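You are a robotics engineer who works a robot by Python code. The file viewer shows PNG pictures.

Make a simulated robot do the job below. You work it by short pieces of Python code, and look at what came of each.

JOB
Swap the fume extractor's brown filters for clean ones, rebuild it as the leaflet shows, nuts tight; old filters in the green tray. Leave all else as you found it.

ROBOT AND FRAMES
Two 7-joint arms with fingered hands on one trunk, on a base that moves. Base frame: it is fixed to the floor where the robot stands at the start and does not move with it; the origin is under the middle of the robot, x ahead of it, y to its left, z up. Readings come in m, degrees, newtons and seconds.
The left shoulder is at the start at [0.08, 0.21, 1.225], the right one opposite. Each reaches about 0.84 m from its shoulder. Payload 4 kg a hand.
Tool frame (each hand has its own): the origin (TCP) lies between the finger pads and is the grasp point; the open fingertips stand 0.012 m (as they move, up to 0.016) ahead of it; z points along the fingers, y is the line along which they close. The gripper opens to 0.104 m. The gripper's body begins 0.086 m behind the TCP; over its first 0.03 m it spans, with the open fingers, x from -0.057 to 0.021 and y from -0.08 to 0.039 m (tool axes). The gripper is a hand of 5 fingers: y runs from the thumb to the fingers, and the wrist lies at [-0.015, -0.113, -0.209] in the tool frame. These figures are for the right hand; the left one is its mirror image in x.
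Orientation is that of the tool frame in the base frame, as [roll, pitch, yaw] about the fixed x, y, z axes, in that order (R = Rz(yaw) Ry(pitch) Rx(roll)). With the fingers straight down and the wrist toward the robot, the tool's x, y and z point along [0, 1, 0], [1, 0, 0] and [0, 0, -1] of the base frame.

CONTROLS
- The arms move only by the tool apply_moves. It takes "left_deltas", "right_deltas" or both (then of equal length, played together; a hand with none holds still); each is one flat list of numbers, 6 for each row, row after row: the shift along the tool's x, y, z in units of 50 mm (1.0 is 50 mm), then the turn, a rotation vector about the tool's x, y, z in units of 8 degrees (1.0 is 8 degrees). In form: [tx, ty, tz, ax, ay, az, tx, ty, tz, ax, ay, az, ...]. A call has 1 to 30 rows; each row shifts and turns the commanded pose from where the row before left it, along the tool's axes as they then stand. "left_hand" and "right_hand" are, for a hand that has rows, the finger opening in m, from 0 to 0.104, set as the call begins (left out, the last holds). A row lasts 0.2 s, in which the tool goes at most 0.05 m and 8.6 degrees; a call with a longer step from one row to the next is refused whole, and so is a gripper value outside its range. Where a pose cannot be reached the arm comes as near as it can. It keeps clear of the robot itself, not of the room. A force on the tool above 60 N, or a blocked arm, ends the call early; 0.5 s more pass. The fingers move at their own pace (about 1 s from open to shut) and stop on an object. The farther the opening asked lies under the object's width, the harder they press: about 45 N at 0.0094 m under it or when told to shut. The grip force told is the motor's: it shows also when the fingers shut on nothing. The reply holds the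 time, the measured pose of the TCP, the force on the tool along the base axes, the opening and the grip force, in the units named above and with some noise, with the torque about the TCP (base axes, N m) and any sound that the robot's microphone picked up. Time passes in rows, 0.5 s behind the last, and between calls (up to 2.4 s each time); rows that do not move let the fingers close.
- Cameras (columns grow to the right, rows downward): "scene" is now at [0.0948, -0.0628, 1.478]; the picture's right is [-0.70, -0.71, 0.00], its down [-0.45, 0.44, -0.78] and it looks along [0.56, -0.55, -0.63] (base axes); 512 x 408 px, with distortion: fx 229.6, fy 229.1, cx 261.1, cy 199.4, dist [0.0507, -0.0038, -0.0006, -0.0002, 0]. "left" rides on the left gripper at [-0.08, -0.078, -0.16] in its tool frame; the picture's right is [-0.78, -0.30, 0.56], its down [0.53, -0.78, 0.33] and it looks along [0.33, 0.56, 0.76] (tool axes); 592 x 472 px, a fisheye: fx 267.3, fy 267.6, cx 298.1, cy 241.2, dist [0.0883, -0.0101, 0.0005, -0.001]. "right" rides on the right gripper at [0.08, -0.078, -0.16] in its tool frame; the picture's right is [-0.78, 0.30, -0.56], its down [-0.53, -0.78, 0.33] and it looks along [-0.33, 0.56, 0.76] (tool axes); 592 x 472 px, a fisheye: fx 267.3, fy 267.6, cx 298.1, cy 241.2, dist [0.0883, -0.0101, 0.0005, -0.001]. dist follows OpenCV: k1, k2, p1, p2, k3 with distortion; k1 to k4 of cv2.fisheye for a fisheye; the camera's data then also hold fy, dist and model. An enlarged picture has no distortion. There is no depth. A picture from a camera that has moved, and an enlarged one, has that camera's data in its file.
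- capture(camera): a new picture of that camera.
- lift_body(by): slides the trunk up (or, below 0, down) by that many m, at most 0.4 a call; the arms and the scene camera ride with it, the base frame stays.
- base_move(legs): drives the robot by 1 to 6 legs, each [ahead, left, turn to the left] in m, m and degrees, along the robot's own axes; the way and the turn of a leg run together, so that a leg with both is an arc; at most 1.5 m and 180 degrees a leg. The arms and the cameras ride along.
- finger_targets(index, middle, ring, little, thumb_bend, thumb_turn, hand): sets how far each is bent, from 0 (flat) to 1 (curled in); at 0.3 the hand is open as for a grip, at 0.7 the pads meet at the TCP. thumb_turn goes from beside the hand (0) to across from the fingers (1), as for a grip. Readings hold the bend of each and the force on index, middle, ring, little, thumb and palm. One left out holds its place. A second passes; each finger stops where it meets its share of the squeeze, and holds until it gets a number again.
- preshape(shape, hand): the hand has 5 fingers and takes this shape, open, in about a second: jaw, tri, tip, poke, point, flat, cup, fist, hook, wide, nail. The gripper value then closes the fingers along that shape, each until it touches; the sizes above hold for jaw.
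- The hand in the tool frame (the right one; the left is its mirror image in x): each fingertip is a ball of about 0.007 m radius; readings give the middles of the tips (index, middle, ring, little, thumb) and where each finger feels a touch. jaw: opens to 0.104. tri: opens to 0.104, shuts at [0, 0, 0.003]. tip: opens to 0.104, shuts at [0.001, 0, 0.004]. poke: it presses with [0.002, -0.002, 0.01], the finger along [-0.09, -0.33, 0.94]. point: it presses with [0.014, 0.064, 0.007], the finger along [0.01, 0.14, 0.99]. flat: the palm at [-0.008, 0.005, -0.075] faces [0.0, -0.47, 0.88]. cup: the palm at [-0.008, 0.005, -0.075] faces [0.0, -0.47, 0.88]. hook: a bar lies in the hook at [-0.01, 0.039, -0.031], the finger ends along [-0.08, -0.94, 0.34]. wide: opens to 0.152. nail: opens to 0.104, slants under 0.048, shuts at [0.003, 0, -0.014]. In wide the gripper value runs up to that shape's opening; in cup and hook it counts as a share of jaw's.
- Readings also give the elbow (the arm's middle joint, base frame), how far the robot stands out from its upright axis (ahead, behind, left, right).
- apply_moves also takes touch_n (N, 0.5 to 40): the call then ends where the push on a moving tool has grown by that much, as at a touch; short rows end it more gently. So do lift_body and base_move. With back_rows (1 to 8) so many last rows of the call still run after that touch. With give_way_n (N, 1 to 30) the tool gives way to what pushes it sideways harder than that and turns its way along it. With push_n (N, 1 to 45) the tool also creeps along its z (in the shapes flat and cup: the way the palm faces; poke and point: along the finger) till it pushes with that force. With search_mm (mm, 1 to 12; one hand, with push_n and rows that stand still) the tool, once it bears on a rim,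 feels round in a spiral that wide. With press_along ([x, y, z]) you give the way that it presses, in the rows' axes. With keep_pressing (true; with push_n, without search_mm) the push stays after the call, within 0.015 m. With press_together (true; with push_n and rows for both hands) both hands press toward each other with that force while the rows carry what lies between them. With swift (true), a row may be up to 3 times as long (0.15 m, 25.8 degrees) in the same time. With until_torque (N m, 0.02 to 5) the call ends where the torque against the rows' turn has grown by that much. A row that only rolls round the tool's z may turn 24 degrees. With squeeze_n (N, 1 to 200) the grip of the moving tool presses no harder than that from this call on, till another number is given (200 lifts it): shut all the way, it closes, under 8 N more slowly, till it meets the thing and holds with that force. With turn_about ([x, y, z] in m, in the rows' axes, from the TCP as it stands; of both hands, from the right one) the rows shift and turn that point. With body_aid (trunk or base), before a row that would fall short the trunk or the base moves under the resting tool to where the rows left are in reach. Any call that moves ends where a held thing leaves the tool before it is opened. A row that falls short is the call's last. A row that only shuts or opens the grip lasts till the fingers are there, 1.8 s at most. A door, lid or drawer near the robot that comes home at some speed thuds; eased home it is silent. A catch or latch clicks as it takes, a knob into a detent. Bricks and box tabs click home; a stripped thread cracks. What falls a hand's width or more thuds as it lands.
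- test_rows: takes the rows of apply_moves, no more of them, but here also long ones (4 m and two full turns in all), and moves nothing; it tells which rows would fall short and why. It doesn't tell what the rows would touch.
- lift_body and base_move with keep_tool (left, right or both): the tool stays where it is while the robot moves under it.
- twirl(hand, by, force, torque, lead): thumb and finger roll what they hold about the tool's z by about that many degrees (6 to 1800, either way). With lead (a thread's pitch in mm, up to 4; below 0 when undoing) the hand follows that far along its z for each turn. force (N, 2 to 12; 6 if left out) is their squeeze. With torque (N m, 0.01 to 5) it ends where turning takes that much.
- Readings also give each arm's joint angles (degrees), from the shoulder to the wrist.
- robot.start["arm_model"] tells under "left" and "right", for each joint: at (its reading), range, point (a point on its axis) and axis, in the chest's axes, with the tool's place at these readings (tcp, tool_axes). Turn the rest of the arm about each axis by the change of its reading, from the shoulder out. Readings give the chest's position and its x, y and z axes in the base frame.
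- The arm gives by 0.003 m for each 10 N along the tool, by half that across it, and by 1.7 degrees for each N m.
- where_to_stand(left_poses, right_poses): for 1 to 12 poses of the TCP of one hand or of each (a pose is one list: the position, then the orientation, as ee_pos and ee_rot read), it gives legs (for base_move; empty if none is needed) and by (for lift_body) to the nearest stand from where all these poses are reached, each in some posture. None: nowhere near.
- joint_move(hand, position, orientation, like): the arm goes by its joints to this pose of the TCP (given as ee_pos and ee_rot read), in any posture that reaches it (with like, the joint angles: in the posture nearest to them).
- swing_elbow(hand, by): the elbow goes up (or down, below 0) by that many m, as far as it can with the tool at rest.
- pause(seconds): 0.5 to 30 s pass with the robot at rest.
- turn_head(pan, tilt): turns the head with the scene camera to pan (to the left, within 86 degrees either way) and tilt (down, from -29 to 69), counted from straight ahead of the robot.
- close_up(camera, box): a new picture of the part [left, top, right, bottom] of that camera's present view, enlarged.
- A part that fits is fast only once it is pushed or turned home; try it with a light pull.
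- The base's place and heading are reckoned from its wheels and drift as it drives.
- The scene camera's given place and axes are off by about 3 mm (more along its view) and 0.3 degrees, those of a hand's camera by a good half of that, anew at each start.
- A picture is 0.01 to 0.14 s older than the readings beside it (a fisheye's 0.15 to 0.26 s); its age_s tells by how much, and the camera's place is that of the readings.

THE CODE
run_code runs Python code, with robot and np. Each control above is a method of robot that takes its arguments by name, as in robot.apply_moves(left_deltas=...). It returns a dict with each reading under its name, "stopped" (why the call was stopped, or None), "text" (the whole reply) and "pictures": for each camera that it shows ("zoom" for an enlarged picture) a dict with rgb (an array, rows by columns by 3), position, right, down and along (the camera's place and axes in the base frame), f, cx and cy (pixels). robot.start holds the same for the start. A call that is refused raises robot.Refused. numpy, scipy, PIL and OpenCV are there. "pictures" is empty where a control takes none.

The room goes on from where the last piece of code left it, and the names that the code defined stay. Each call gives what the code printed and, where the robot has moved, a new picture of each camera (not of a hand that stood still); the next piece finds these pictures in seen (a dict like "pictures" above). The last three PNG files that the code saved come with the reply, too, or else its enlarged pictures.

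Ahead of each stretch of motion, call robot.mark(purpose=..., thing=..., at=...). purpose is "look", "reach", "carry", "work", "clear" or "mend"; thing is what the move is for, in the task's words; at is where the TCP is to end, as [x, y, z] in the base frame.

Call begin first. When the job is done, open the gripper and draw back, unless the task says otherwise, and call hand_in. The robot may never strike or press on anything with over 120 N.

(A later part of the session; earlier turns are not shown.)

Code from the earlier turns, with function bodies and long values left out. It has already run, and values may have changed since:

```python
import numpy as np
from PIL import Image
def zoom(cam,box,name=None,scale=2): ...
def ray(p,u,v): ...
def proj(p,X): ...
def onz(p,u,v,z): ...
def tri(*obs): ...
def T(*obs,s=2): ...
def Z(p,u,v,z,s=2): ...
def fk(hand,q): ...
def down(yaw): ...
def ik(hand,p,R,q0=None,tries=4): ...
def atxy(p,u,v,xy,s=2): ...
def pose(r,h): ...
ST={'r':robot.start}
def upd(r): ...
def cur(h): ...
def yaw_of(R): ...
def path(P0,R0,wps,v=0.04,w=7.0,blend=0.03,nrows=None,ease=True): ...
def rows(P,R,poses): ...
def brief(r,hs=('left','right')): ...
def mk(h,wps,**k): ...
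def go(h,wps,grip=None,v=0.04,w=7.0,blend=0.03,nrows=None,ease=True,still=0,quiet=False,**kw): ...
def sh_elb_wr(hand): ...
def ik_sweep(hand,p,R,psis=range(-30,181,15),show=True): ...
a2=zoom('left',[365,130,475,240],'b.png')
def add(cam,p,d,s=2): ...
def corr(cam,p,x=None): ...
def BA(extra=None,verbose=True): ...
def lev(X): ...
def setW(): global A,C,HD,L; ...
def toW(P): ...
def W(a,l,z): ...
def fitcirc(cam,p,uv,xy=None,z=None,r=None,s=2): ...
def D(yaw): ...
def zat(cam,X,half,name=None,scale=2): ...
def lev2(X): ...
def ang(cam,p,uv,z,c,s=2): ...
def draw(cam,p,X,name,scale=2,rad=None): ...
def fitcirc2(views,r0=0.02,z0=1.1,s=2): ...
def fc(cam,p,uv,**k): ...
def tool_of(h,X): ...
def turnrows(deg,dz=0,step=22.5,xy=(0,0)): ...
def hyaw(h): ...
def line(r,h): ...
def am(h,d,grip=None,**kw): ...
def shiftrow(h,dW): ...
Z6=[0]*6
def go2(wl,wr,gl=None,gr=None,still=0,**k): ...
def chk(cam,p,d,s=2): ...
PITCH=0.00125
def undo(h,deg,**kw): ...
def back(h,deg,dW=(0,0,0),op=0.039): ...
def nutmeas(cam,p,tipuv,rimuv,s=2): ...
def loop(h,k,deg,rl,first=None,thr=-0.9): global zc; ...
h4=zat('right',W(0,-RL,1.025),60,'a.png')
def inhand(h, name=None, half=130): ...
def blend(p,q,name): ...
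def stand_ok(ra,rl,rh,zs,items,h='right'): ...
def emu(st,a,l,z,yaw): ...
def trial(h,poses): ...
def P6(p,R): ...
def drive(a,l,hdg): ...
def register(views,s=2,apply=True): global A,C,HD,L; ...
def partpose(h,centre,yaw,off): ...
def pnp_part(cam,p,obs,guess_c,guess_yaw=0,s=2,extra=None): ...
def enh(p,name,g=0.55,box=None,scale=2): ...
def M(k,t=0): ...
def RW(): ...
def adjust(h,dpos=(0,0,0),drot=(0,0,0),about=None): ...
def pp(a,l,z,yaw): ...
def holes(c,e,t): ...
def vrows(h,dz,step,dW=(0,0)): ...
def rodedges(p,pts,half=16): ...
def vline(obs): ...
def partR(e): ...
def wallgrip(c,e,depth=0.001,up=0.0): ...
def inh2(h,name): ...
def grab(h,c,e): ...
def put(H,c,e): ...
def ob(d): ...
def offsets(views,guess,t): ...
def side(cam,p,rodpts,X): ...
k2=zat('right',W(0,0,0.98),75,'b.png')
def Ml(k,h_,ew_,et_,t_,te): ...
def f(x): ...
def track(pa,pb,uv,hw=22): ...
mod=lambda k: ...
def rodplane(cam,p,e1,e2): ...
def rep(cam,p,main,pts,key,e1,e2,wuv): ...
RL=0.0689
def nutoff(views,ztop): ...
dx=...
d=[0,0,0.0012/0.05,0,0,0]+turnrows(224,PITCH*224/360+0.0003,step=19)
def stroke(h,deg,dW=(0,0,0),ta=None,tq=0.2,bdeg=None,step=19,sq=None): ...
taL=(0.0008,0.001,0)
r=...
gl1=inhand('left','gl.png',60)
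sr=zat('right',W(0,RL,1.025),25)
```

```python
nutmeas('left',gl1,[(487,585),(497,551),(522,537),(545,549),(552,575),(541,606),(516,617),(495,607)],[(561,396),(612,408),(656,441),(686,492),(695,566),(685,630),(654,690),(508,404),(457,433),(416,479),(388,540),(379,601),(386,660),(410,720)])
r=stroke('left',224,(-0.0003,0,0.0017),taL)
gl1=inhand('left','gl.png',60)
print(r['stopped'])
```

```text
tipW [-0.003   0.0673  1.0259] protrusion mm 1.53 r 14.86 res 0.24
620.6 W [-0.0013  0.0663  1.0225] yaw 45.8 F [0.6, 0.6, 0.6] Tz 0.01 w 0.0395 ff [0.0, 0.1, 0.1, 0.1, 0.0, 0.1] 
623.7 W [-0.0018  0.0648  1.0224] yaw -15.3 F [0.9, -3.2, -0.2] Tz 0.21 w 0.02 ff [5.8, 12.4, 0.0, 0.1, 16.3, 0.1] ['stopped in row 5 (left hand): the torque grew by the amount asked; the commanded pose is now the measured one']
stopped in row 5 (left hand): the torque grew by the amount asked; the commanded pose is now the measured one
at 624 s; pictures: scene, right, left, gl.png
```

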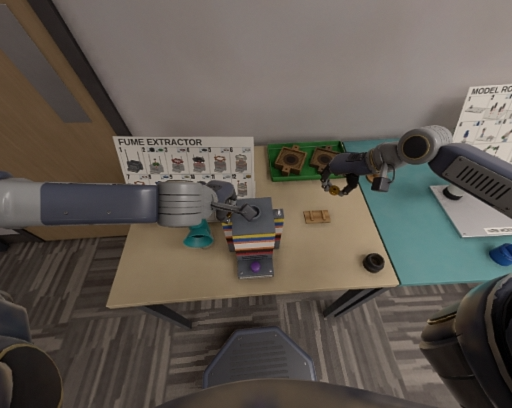

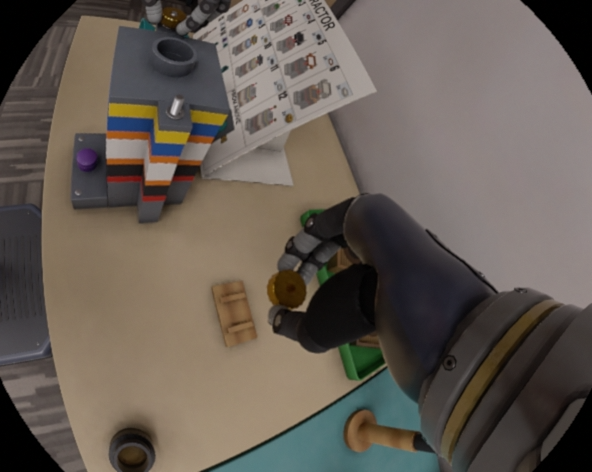

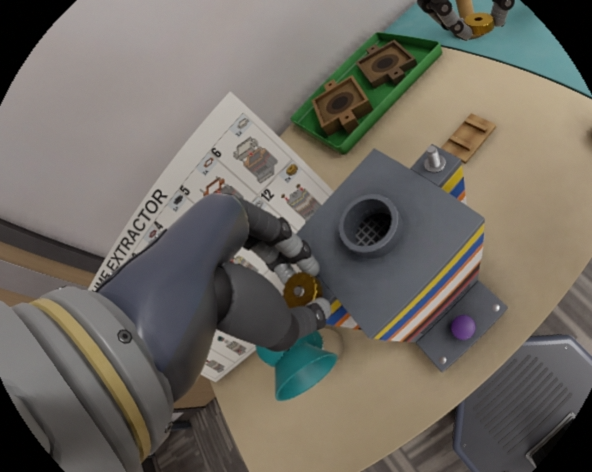

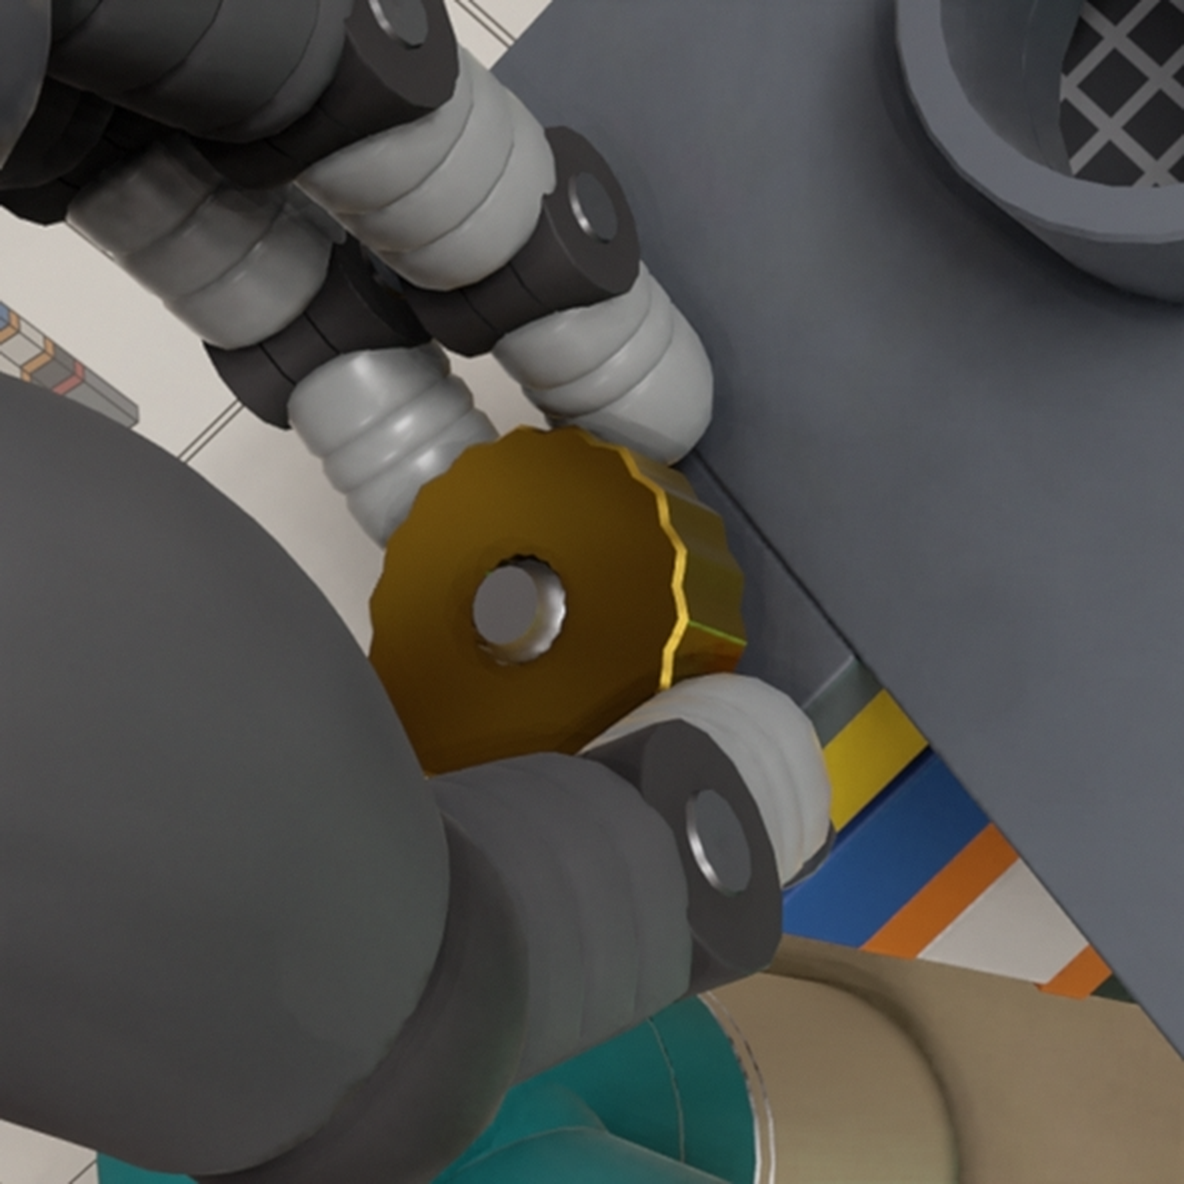

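```python
r=ST['r']; print([l for l in r['text'].split('\n') if not l.startswith(('left_','right_'))], r['left_touch'],r['left_fingertips'])
nutmeas('left',gl1,[(473,610),(484,578),(508,566),(531,577),(538,605),(528,635),(503,647),(481,636)],[(526,425),(577,428),(625,447),(661,494),(684,552),(688,621),(669,688),(469,446),(420,486),(385,545),(369,604)])
sr=zat('right',W(0,RL,1.018),22); enh(sr,'sr.png',0.6)
s2=zat('right',W(0,-0.06,0.96),70); enh(s2,'s2.png',0.6)
s3=zat('scene',W(-0.055,0,0.96),36); enh(s3,'s3.png',0.7)
```

```text
['time_s: 623.7', "left joints allow a turn about the tool's z of: [40.0, -110.0]", 'trunk travel left (down, up): [-0.673, 0.167]', 'robot x, y, heading: [0.1484, -0.4421, -16.8]', 'stands out: [0.541, 0.27, 0.461, 0.565]', 'chest position: [0.1547, -0.4452, 1.2982]', 'chest axes: [[0.9566, -0.2915, -0.003], [0.2915, 0.9566, 0.0014], [0.0024, -0.0022, 1.0]]', 'head pan, tilt: [-5.1, 55.0]', 'stopped in row 5 (left hand): the torque grew by the amount asked; the commanded pose is now the measured one'] [[-0.0073, 0.0116, 0.0037], [0.0077, 0.0134, 0.0039], None, None, [-0.0028, -0.0143, 0.0016]] [[-0.0101, 0.015, 0.0042], [0.0102, 0.0171, 0.004], [0.0256, -0.0042, -0.0651], [0.0366, -0.0048, -0.0721], [-0.0059, -0.0183, 0.0019]]
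tipW [0.0007 0.0709 1.0259] protrusion mm 2.1 r 15.14 res 0.19
at 624 s; pictures: sr.png, s2.png, s3.png
```

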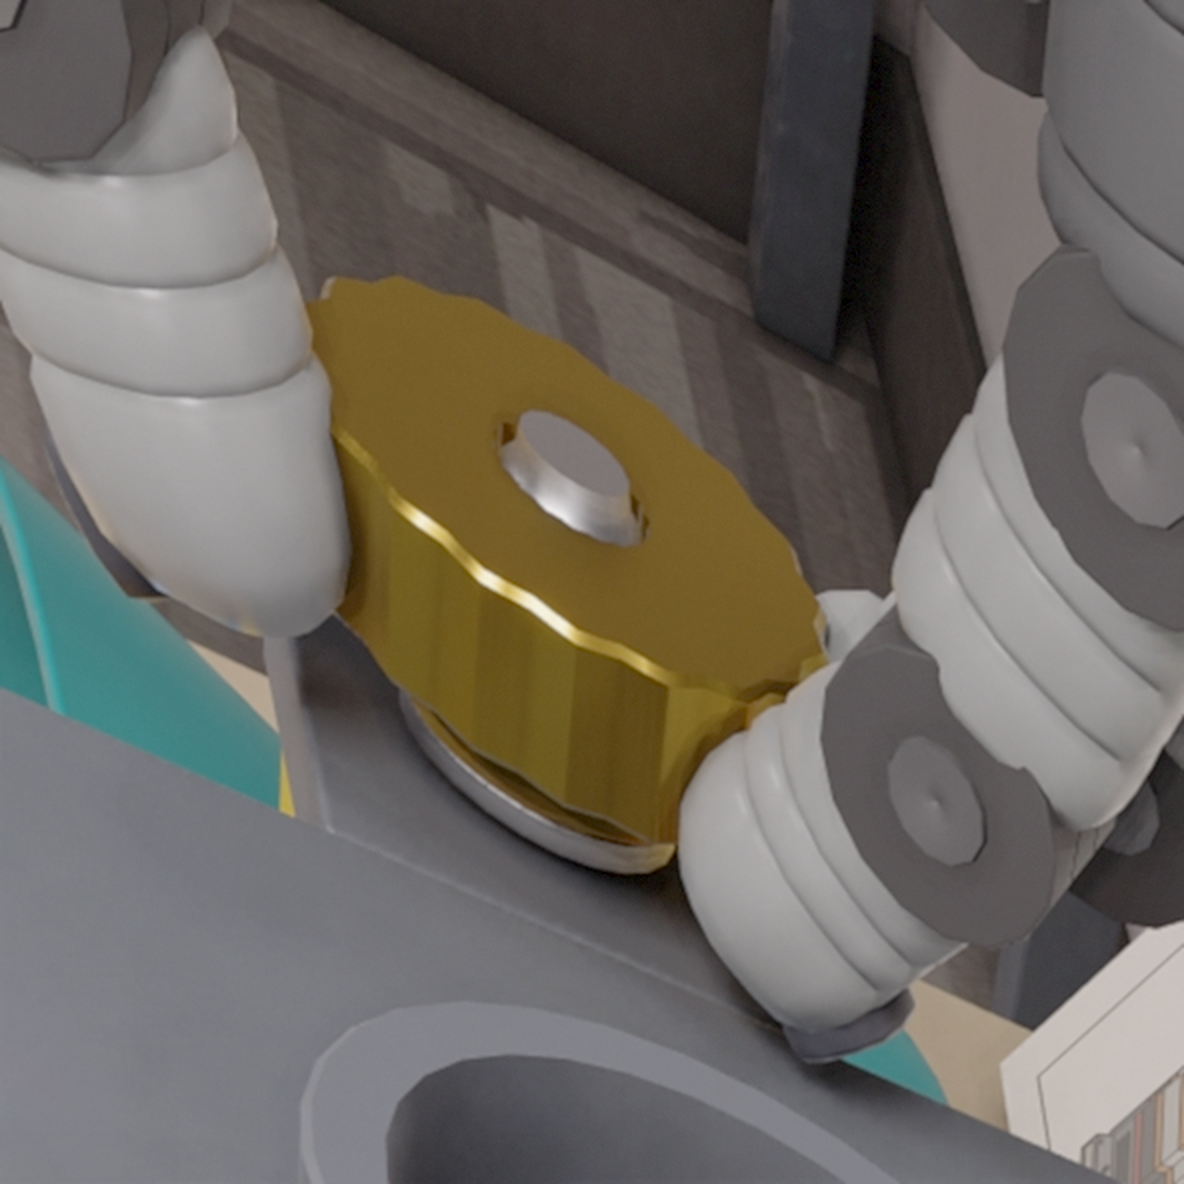

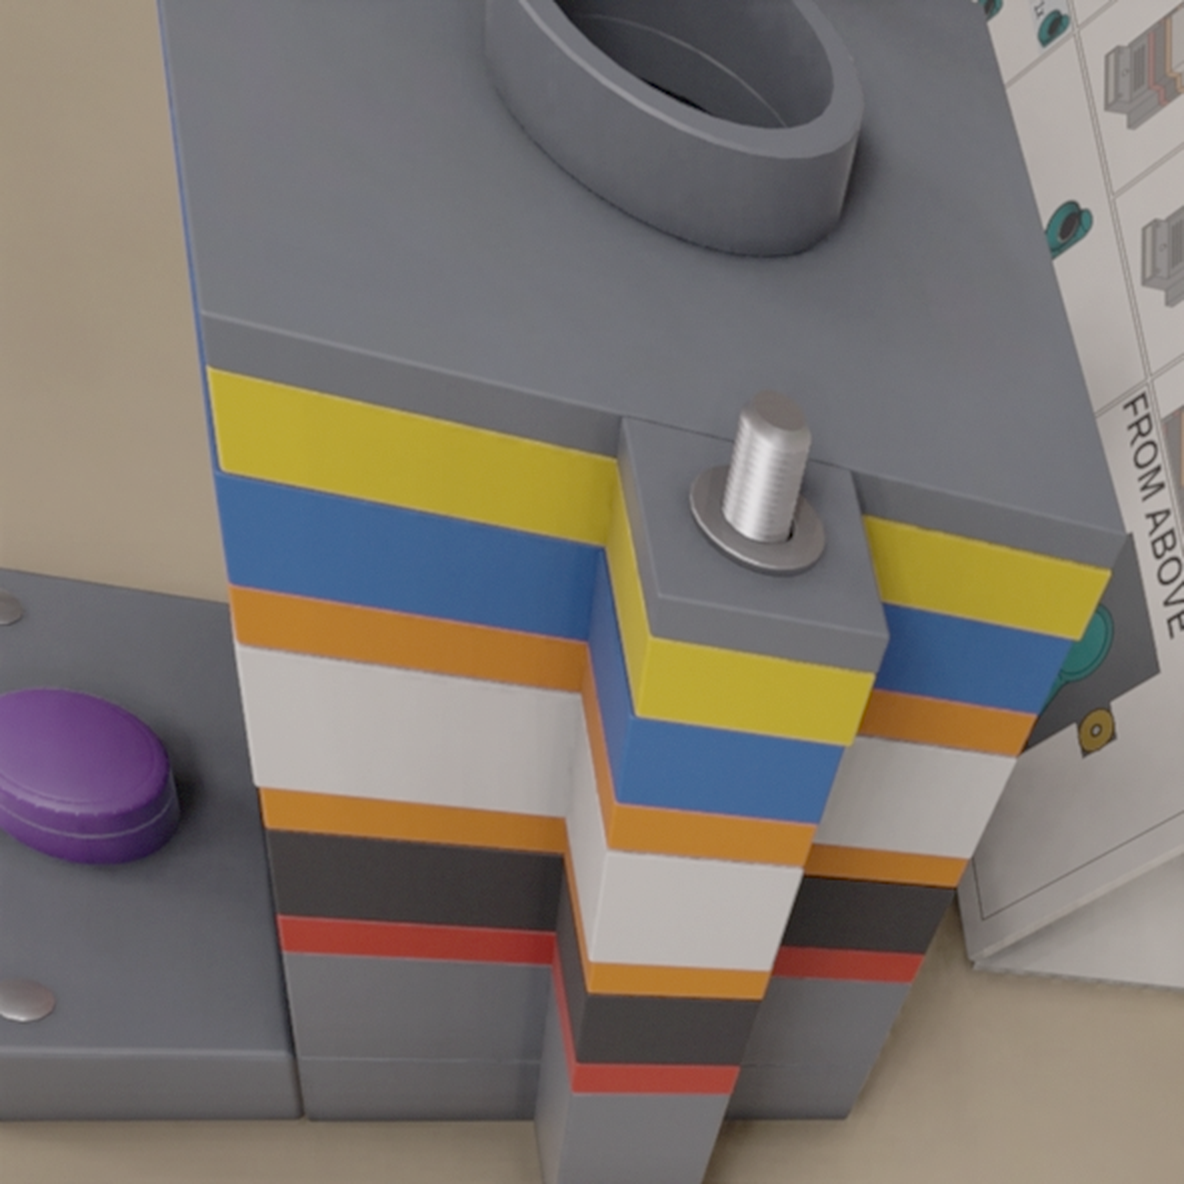

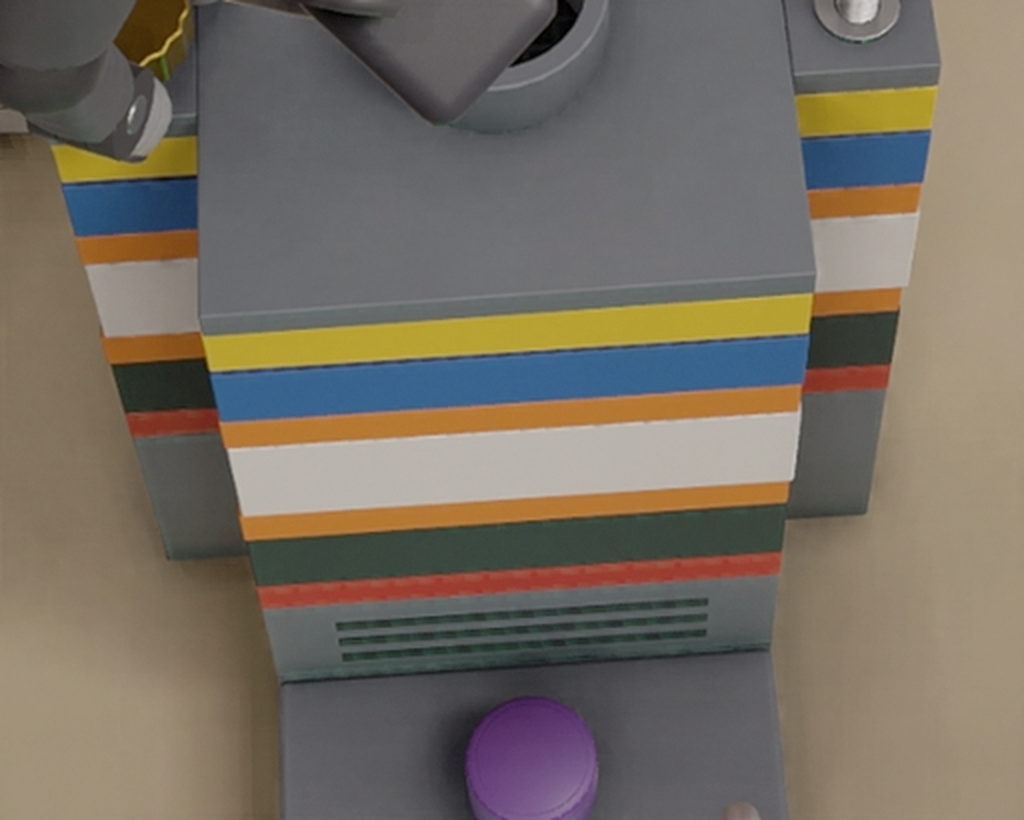

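```python
pics=[k for k,v in globals().items() if isinstance(v,dict) and 'rgb' in v]
print(pics)
def show(p,name,g=0.6): enh(p,name,g)
show(h4,'o1.png'); 
if 'a2' in pics: show(a2,'o2.png')
if 'k2' in pics: show(k2,'o3.png')
```

```text
['z1', 'z2', 'z3', 'sc', 'z4', 'z5', 'z6', 'ze', 'zh', 'zr', 'zb', 'zl', 's', 'q', 'a2', 'a3', 'b1', 'b2', 'b3', 'c1', 'c3', 'p', 'd1', 'd3', 'd4', 'd5', 'd6', 'd7', 'f2', 'f3', 'f4', 'f5', 'g1', 'g2', 'g3', 'g4', 'g5', 'g6', 'h1', 'h2', 'h3', 'h4', 'k1', 'k2', 'k3', 'k4', 'k5', 'LIDREF', 'k6', 'm1', 'm2', 'm3', 'm4', 'm5', 'm6', 'm7', 'n1', 'n2', 'q2', 'o1', 'OREF', 'o3', 'p1', 'p2', 'p3', 'q1', 'q3', 'q4', 'ps', 'pr', 'pl', 'REF0', 'p4', 'p5', 'q5', 'w0', 'w1', 'w3', 's3', 'w2', 'l2', 's2', 'l3', 'r3', 's4', 'qs', 'qr', 'y1', 'y2', 'l1', 'ql', 'za', 'hl', 'hs', 'nl', 'nr', 'nl2', 'nr2', 'gl_', 'gr_', 'gl0', 'gr0', 'gl1', 'sr', 'ss']
at 624 s; pictures: o1.png, o2.png, o3.png
```

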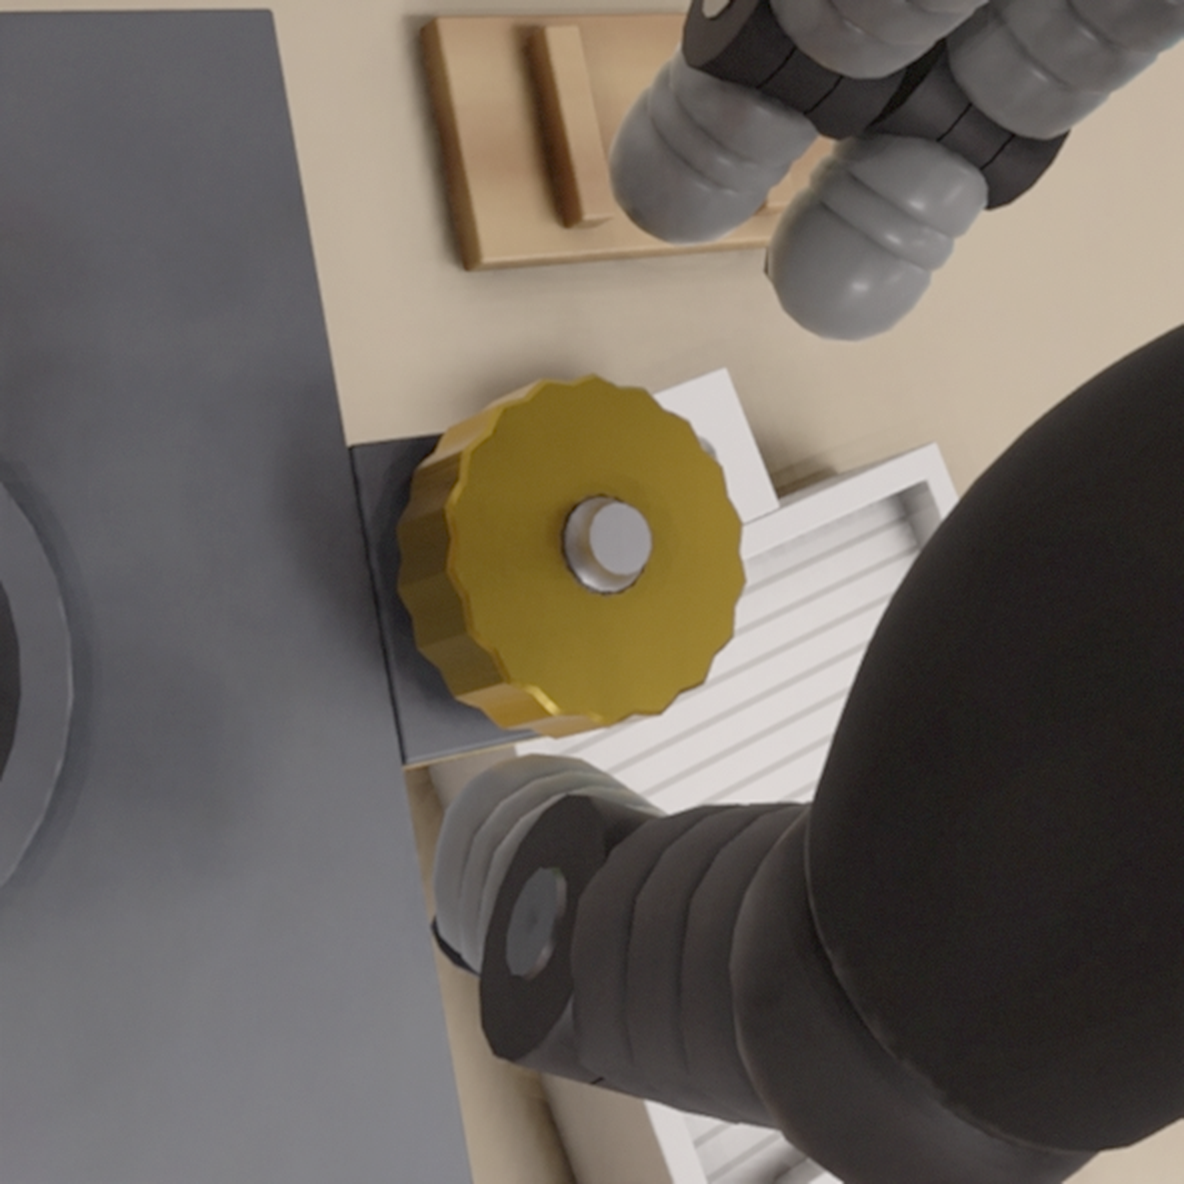

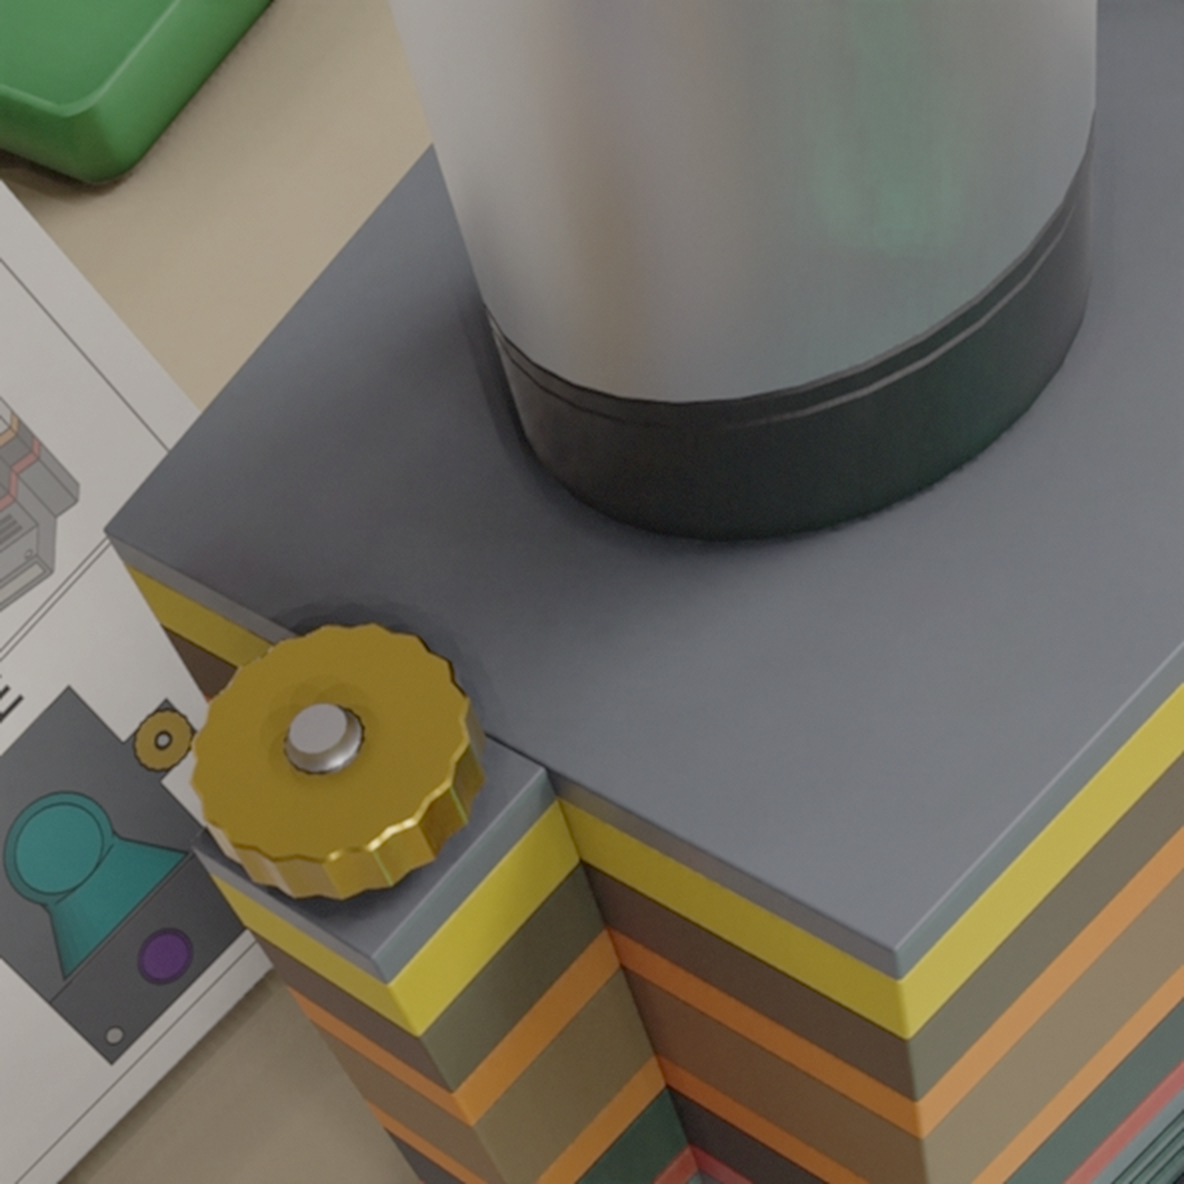

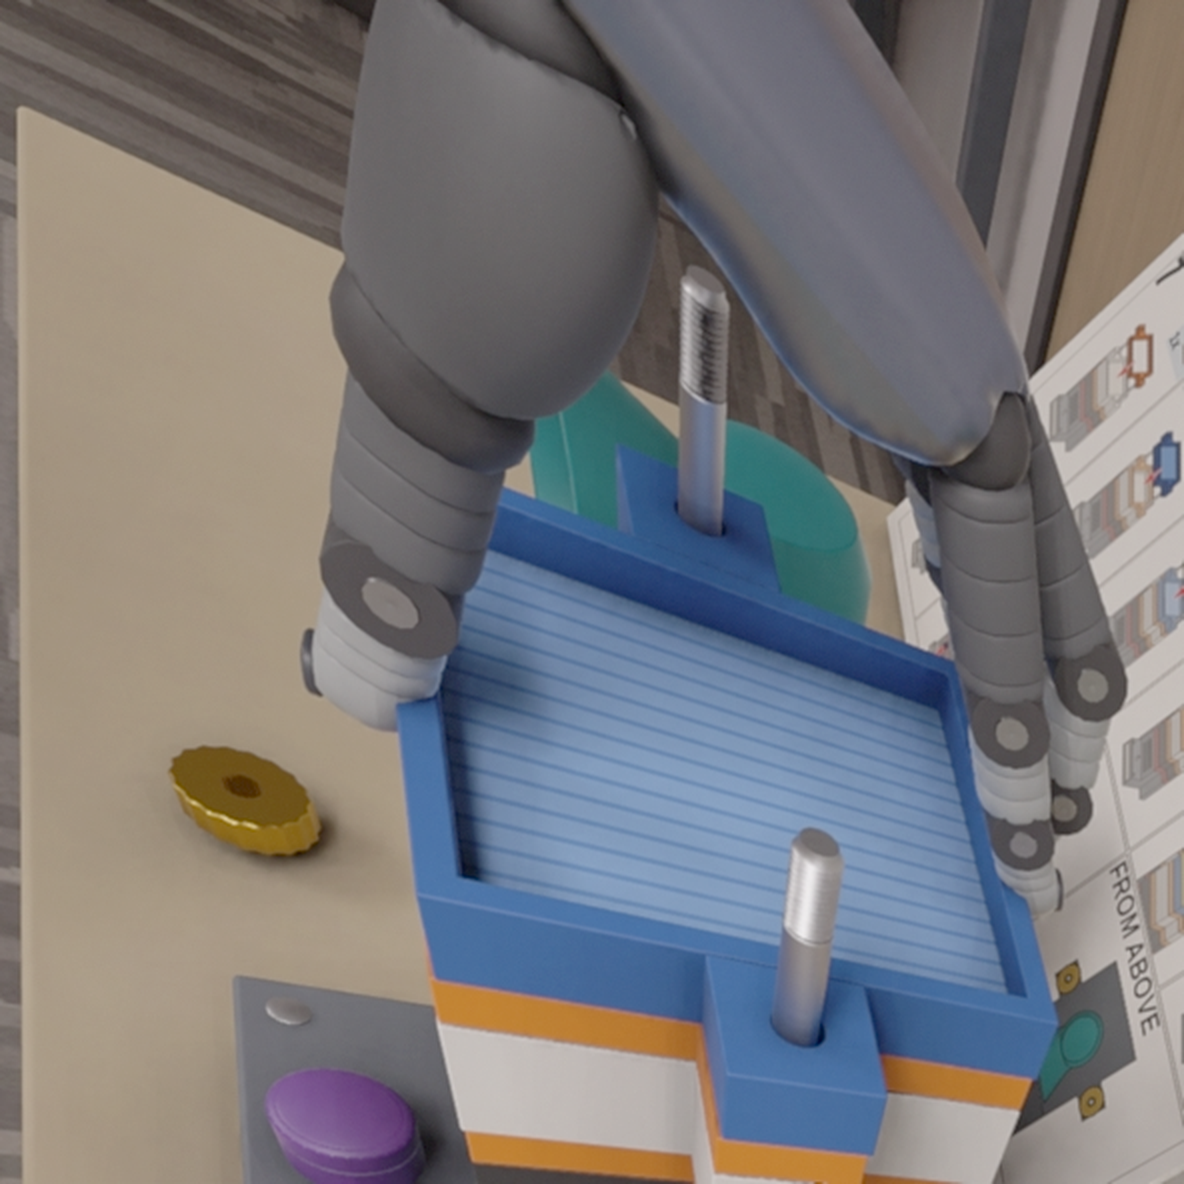

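```python
def flute(cam,p,X,r0=0.0135,r1=0.0165,lo=None):
    return p
sr0=sr
r=am('left',Z6+shiftrow('left',(0.0012,0.0030,0.0))+Z6,0.037)
r=am('left',Z6*2,0.0,squeeze_n=24)
sr1=zat('right',W(0,RL,1.018),22); 
ga=inhand('left',None,40); enh(ga,'ga.png',0.6)
r=am('left',turnrows(20,0,step=4)+Z6*2,until_torque=0.3)
print(r['left_fingertips'])
gb=inhand('left',None,40); enh(gb,'gb.png',0.6)
sr2=zat('right',W(0,RL,1.018),22)
Image.fromarray(np.hstack([(255*(p['rgb'][100:480]/255.)**0.6).astype(np.uint8) for p in (sr0,sr1,sr2)])).save('cmp.png')
```

```text
625.6 W [0.0022 0.0697 1.0231] yaw -15.3 F [-0.2, 0.1, 0.2] Tz -0.03 w 0.0381 ff [0.1, 0.1, 0.1, 0.0, 0.0, 0.0] 
627.3 W [0.0021 0.07   1.0228] yaw -15.1 F [-0.4, 0.8, -0.2] Tz 0.04 w 0.0196 ff [10.5, 10.7, 0.0, 0.1, 21.4, 0.0] 
628.9 W [0.002  0.0733 1.0215] yaw -34.7 F [4.7, 2.3, 0.0] Tz 0.15 w 0.0192 ff [14.5, 8.3, 0.0, 0.1, 20.1, 0.0] 
[[-0.0078, 0.0185, 0.0039], [0.0096, 0.0111, 0.0031], [0.025, -0.0052, -0.0656], [0.0375, -0.0059, -0.0709], [-0.0024, -0.0192, 0.0015]]
at 629 s; pictures: scene, left, ga.png, gb.png, cmp.png
```

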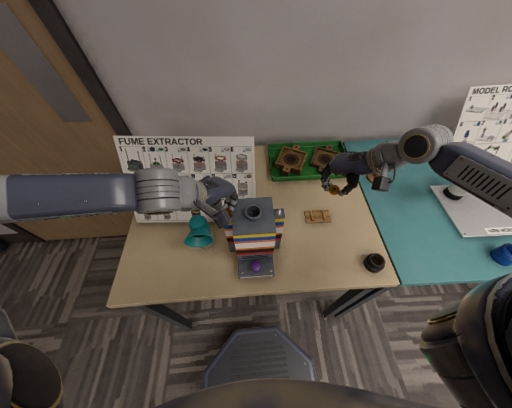

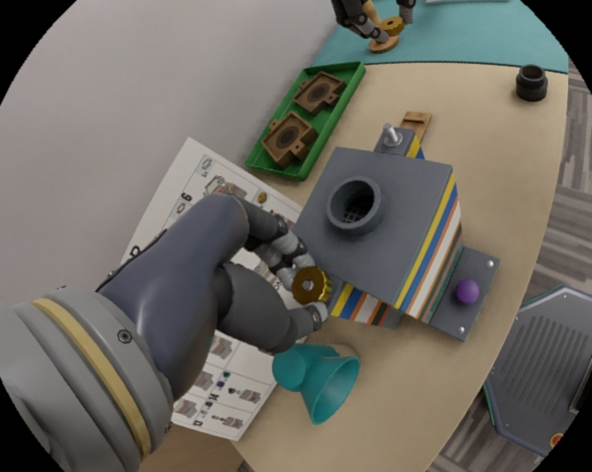

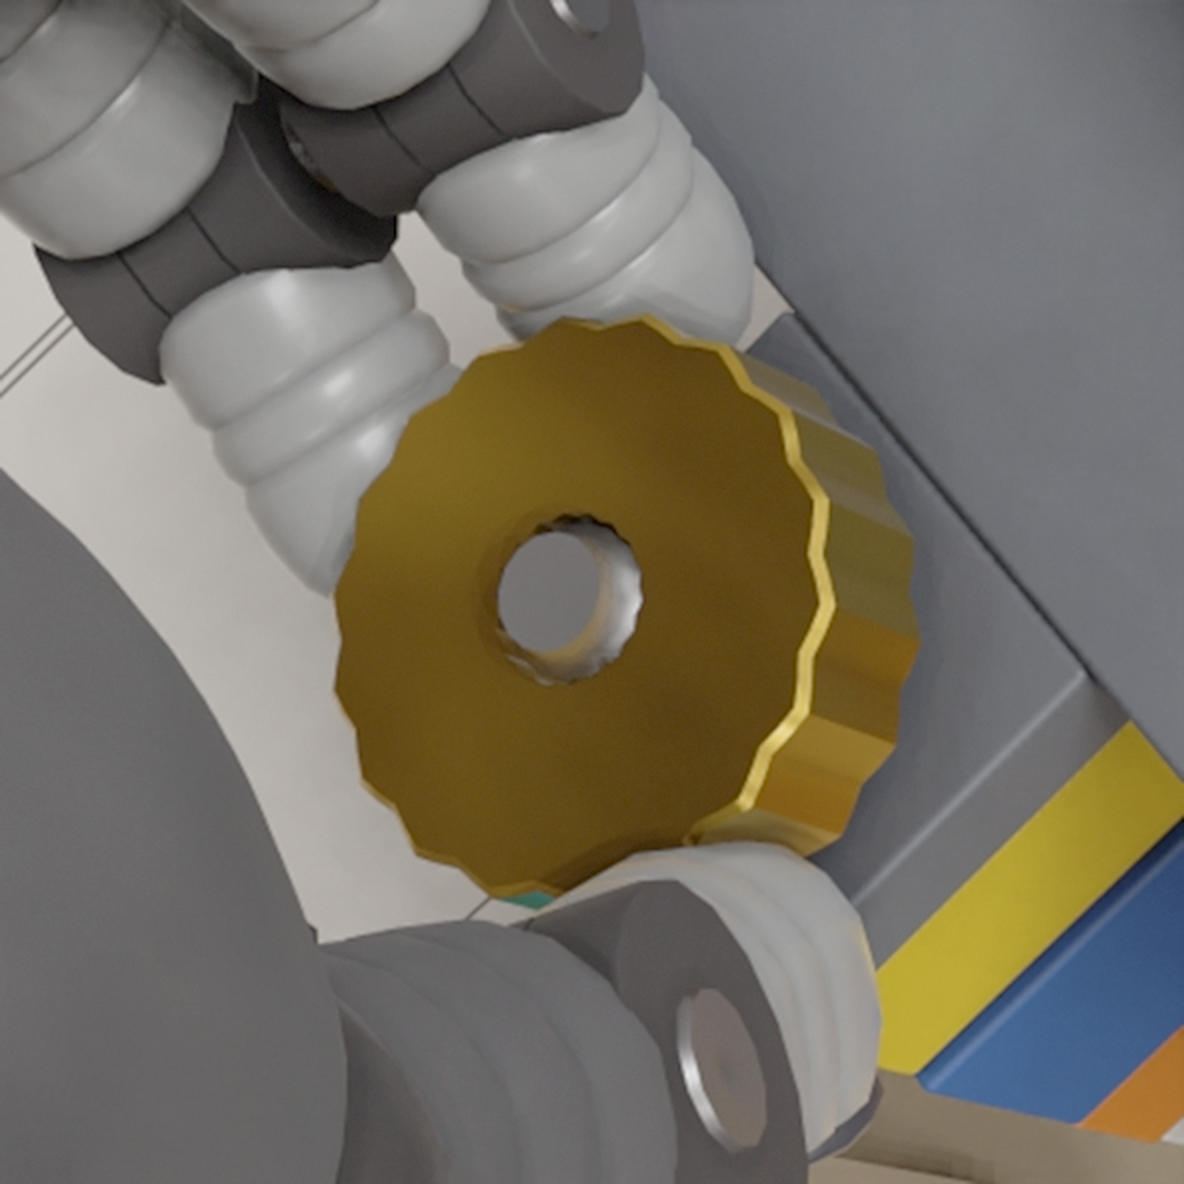

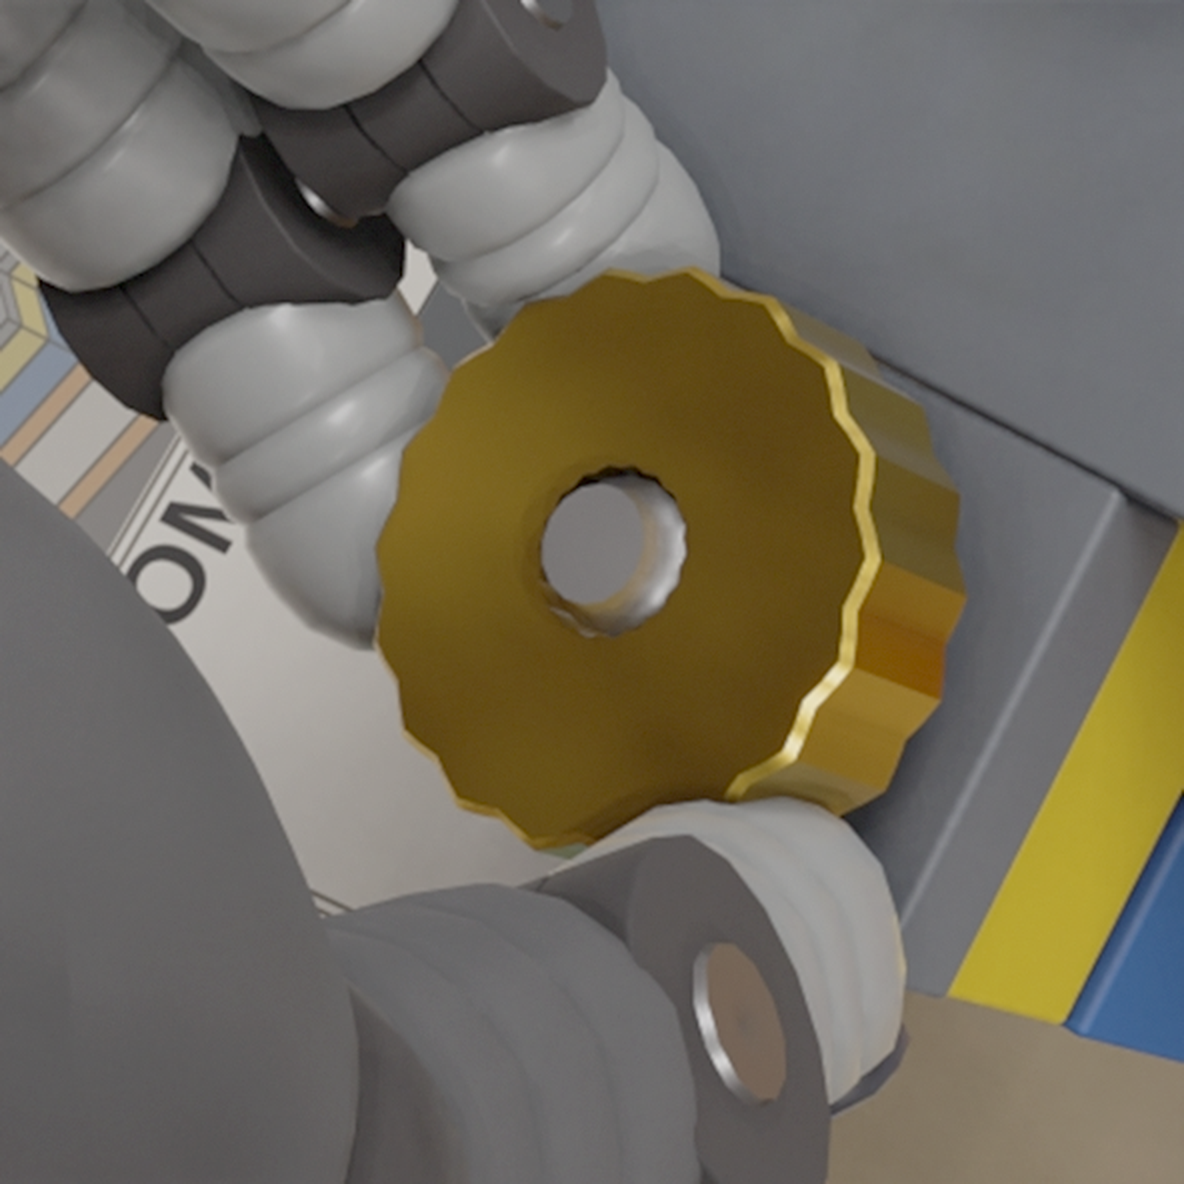

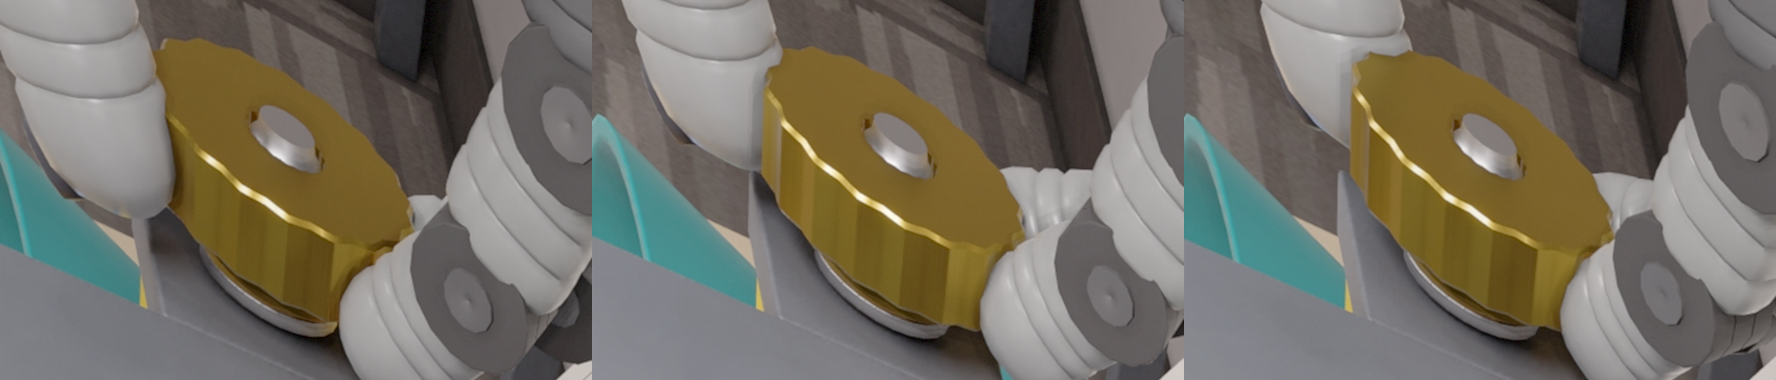

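```python
names=['LIDREF','k1','k3','k4','k5','k6','m1','m2','m3','m4','m5','m6','m7','g1','g2','g3','g4','g5','g6','h2','h3','n1','n2','f2','f3','f4','f5','d1','d3','d4']
im=Image.new('RGB',(6*296,5*296))
from PIL import ImageDraw
for i,k in enumerate(names):
    t=Image.fromarray((255*(globals()[k]['rgb']/255.)**0.7).astype(np.uint8)); t.thumbnail((296,296)); ImageDraw.Draw(t).text((5,5),k,fill=(255,0,255)); im.paste(t,((i%6)*296,(i//6)*296))
im.save('cmp.png')
```

```text
at 629 s; pictures: cmp.png
```

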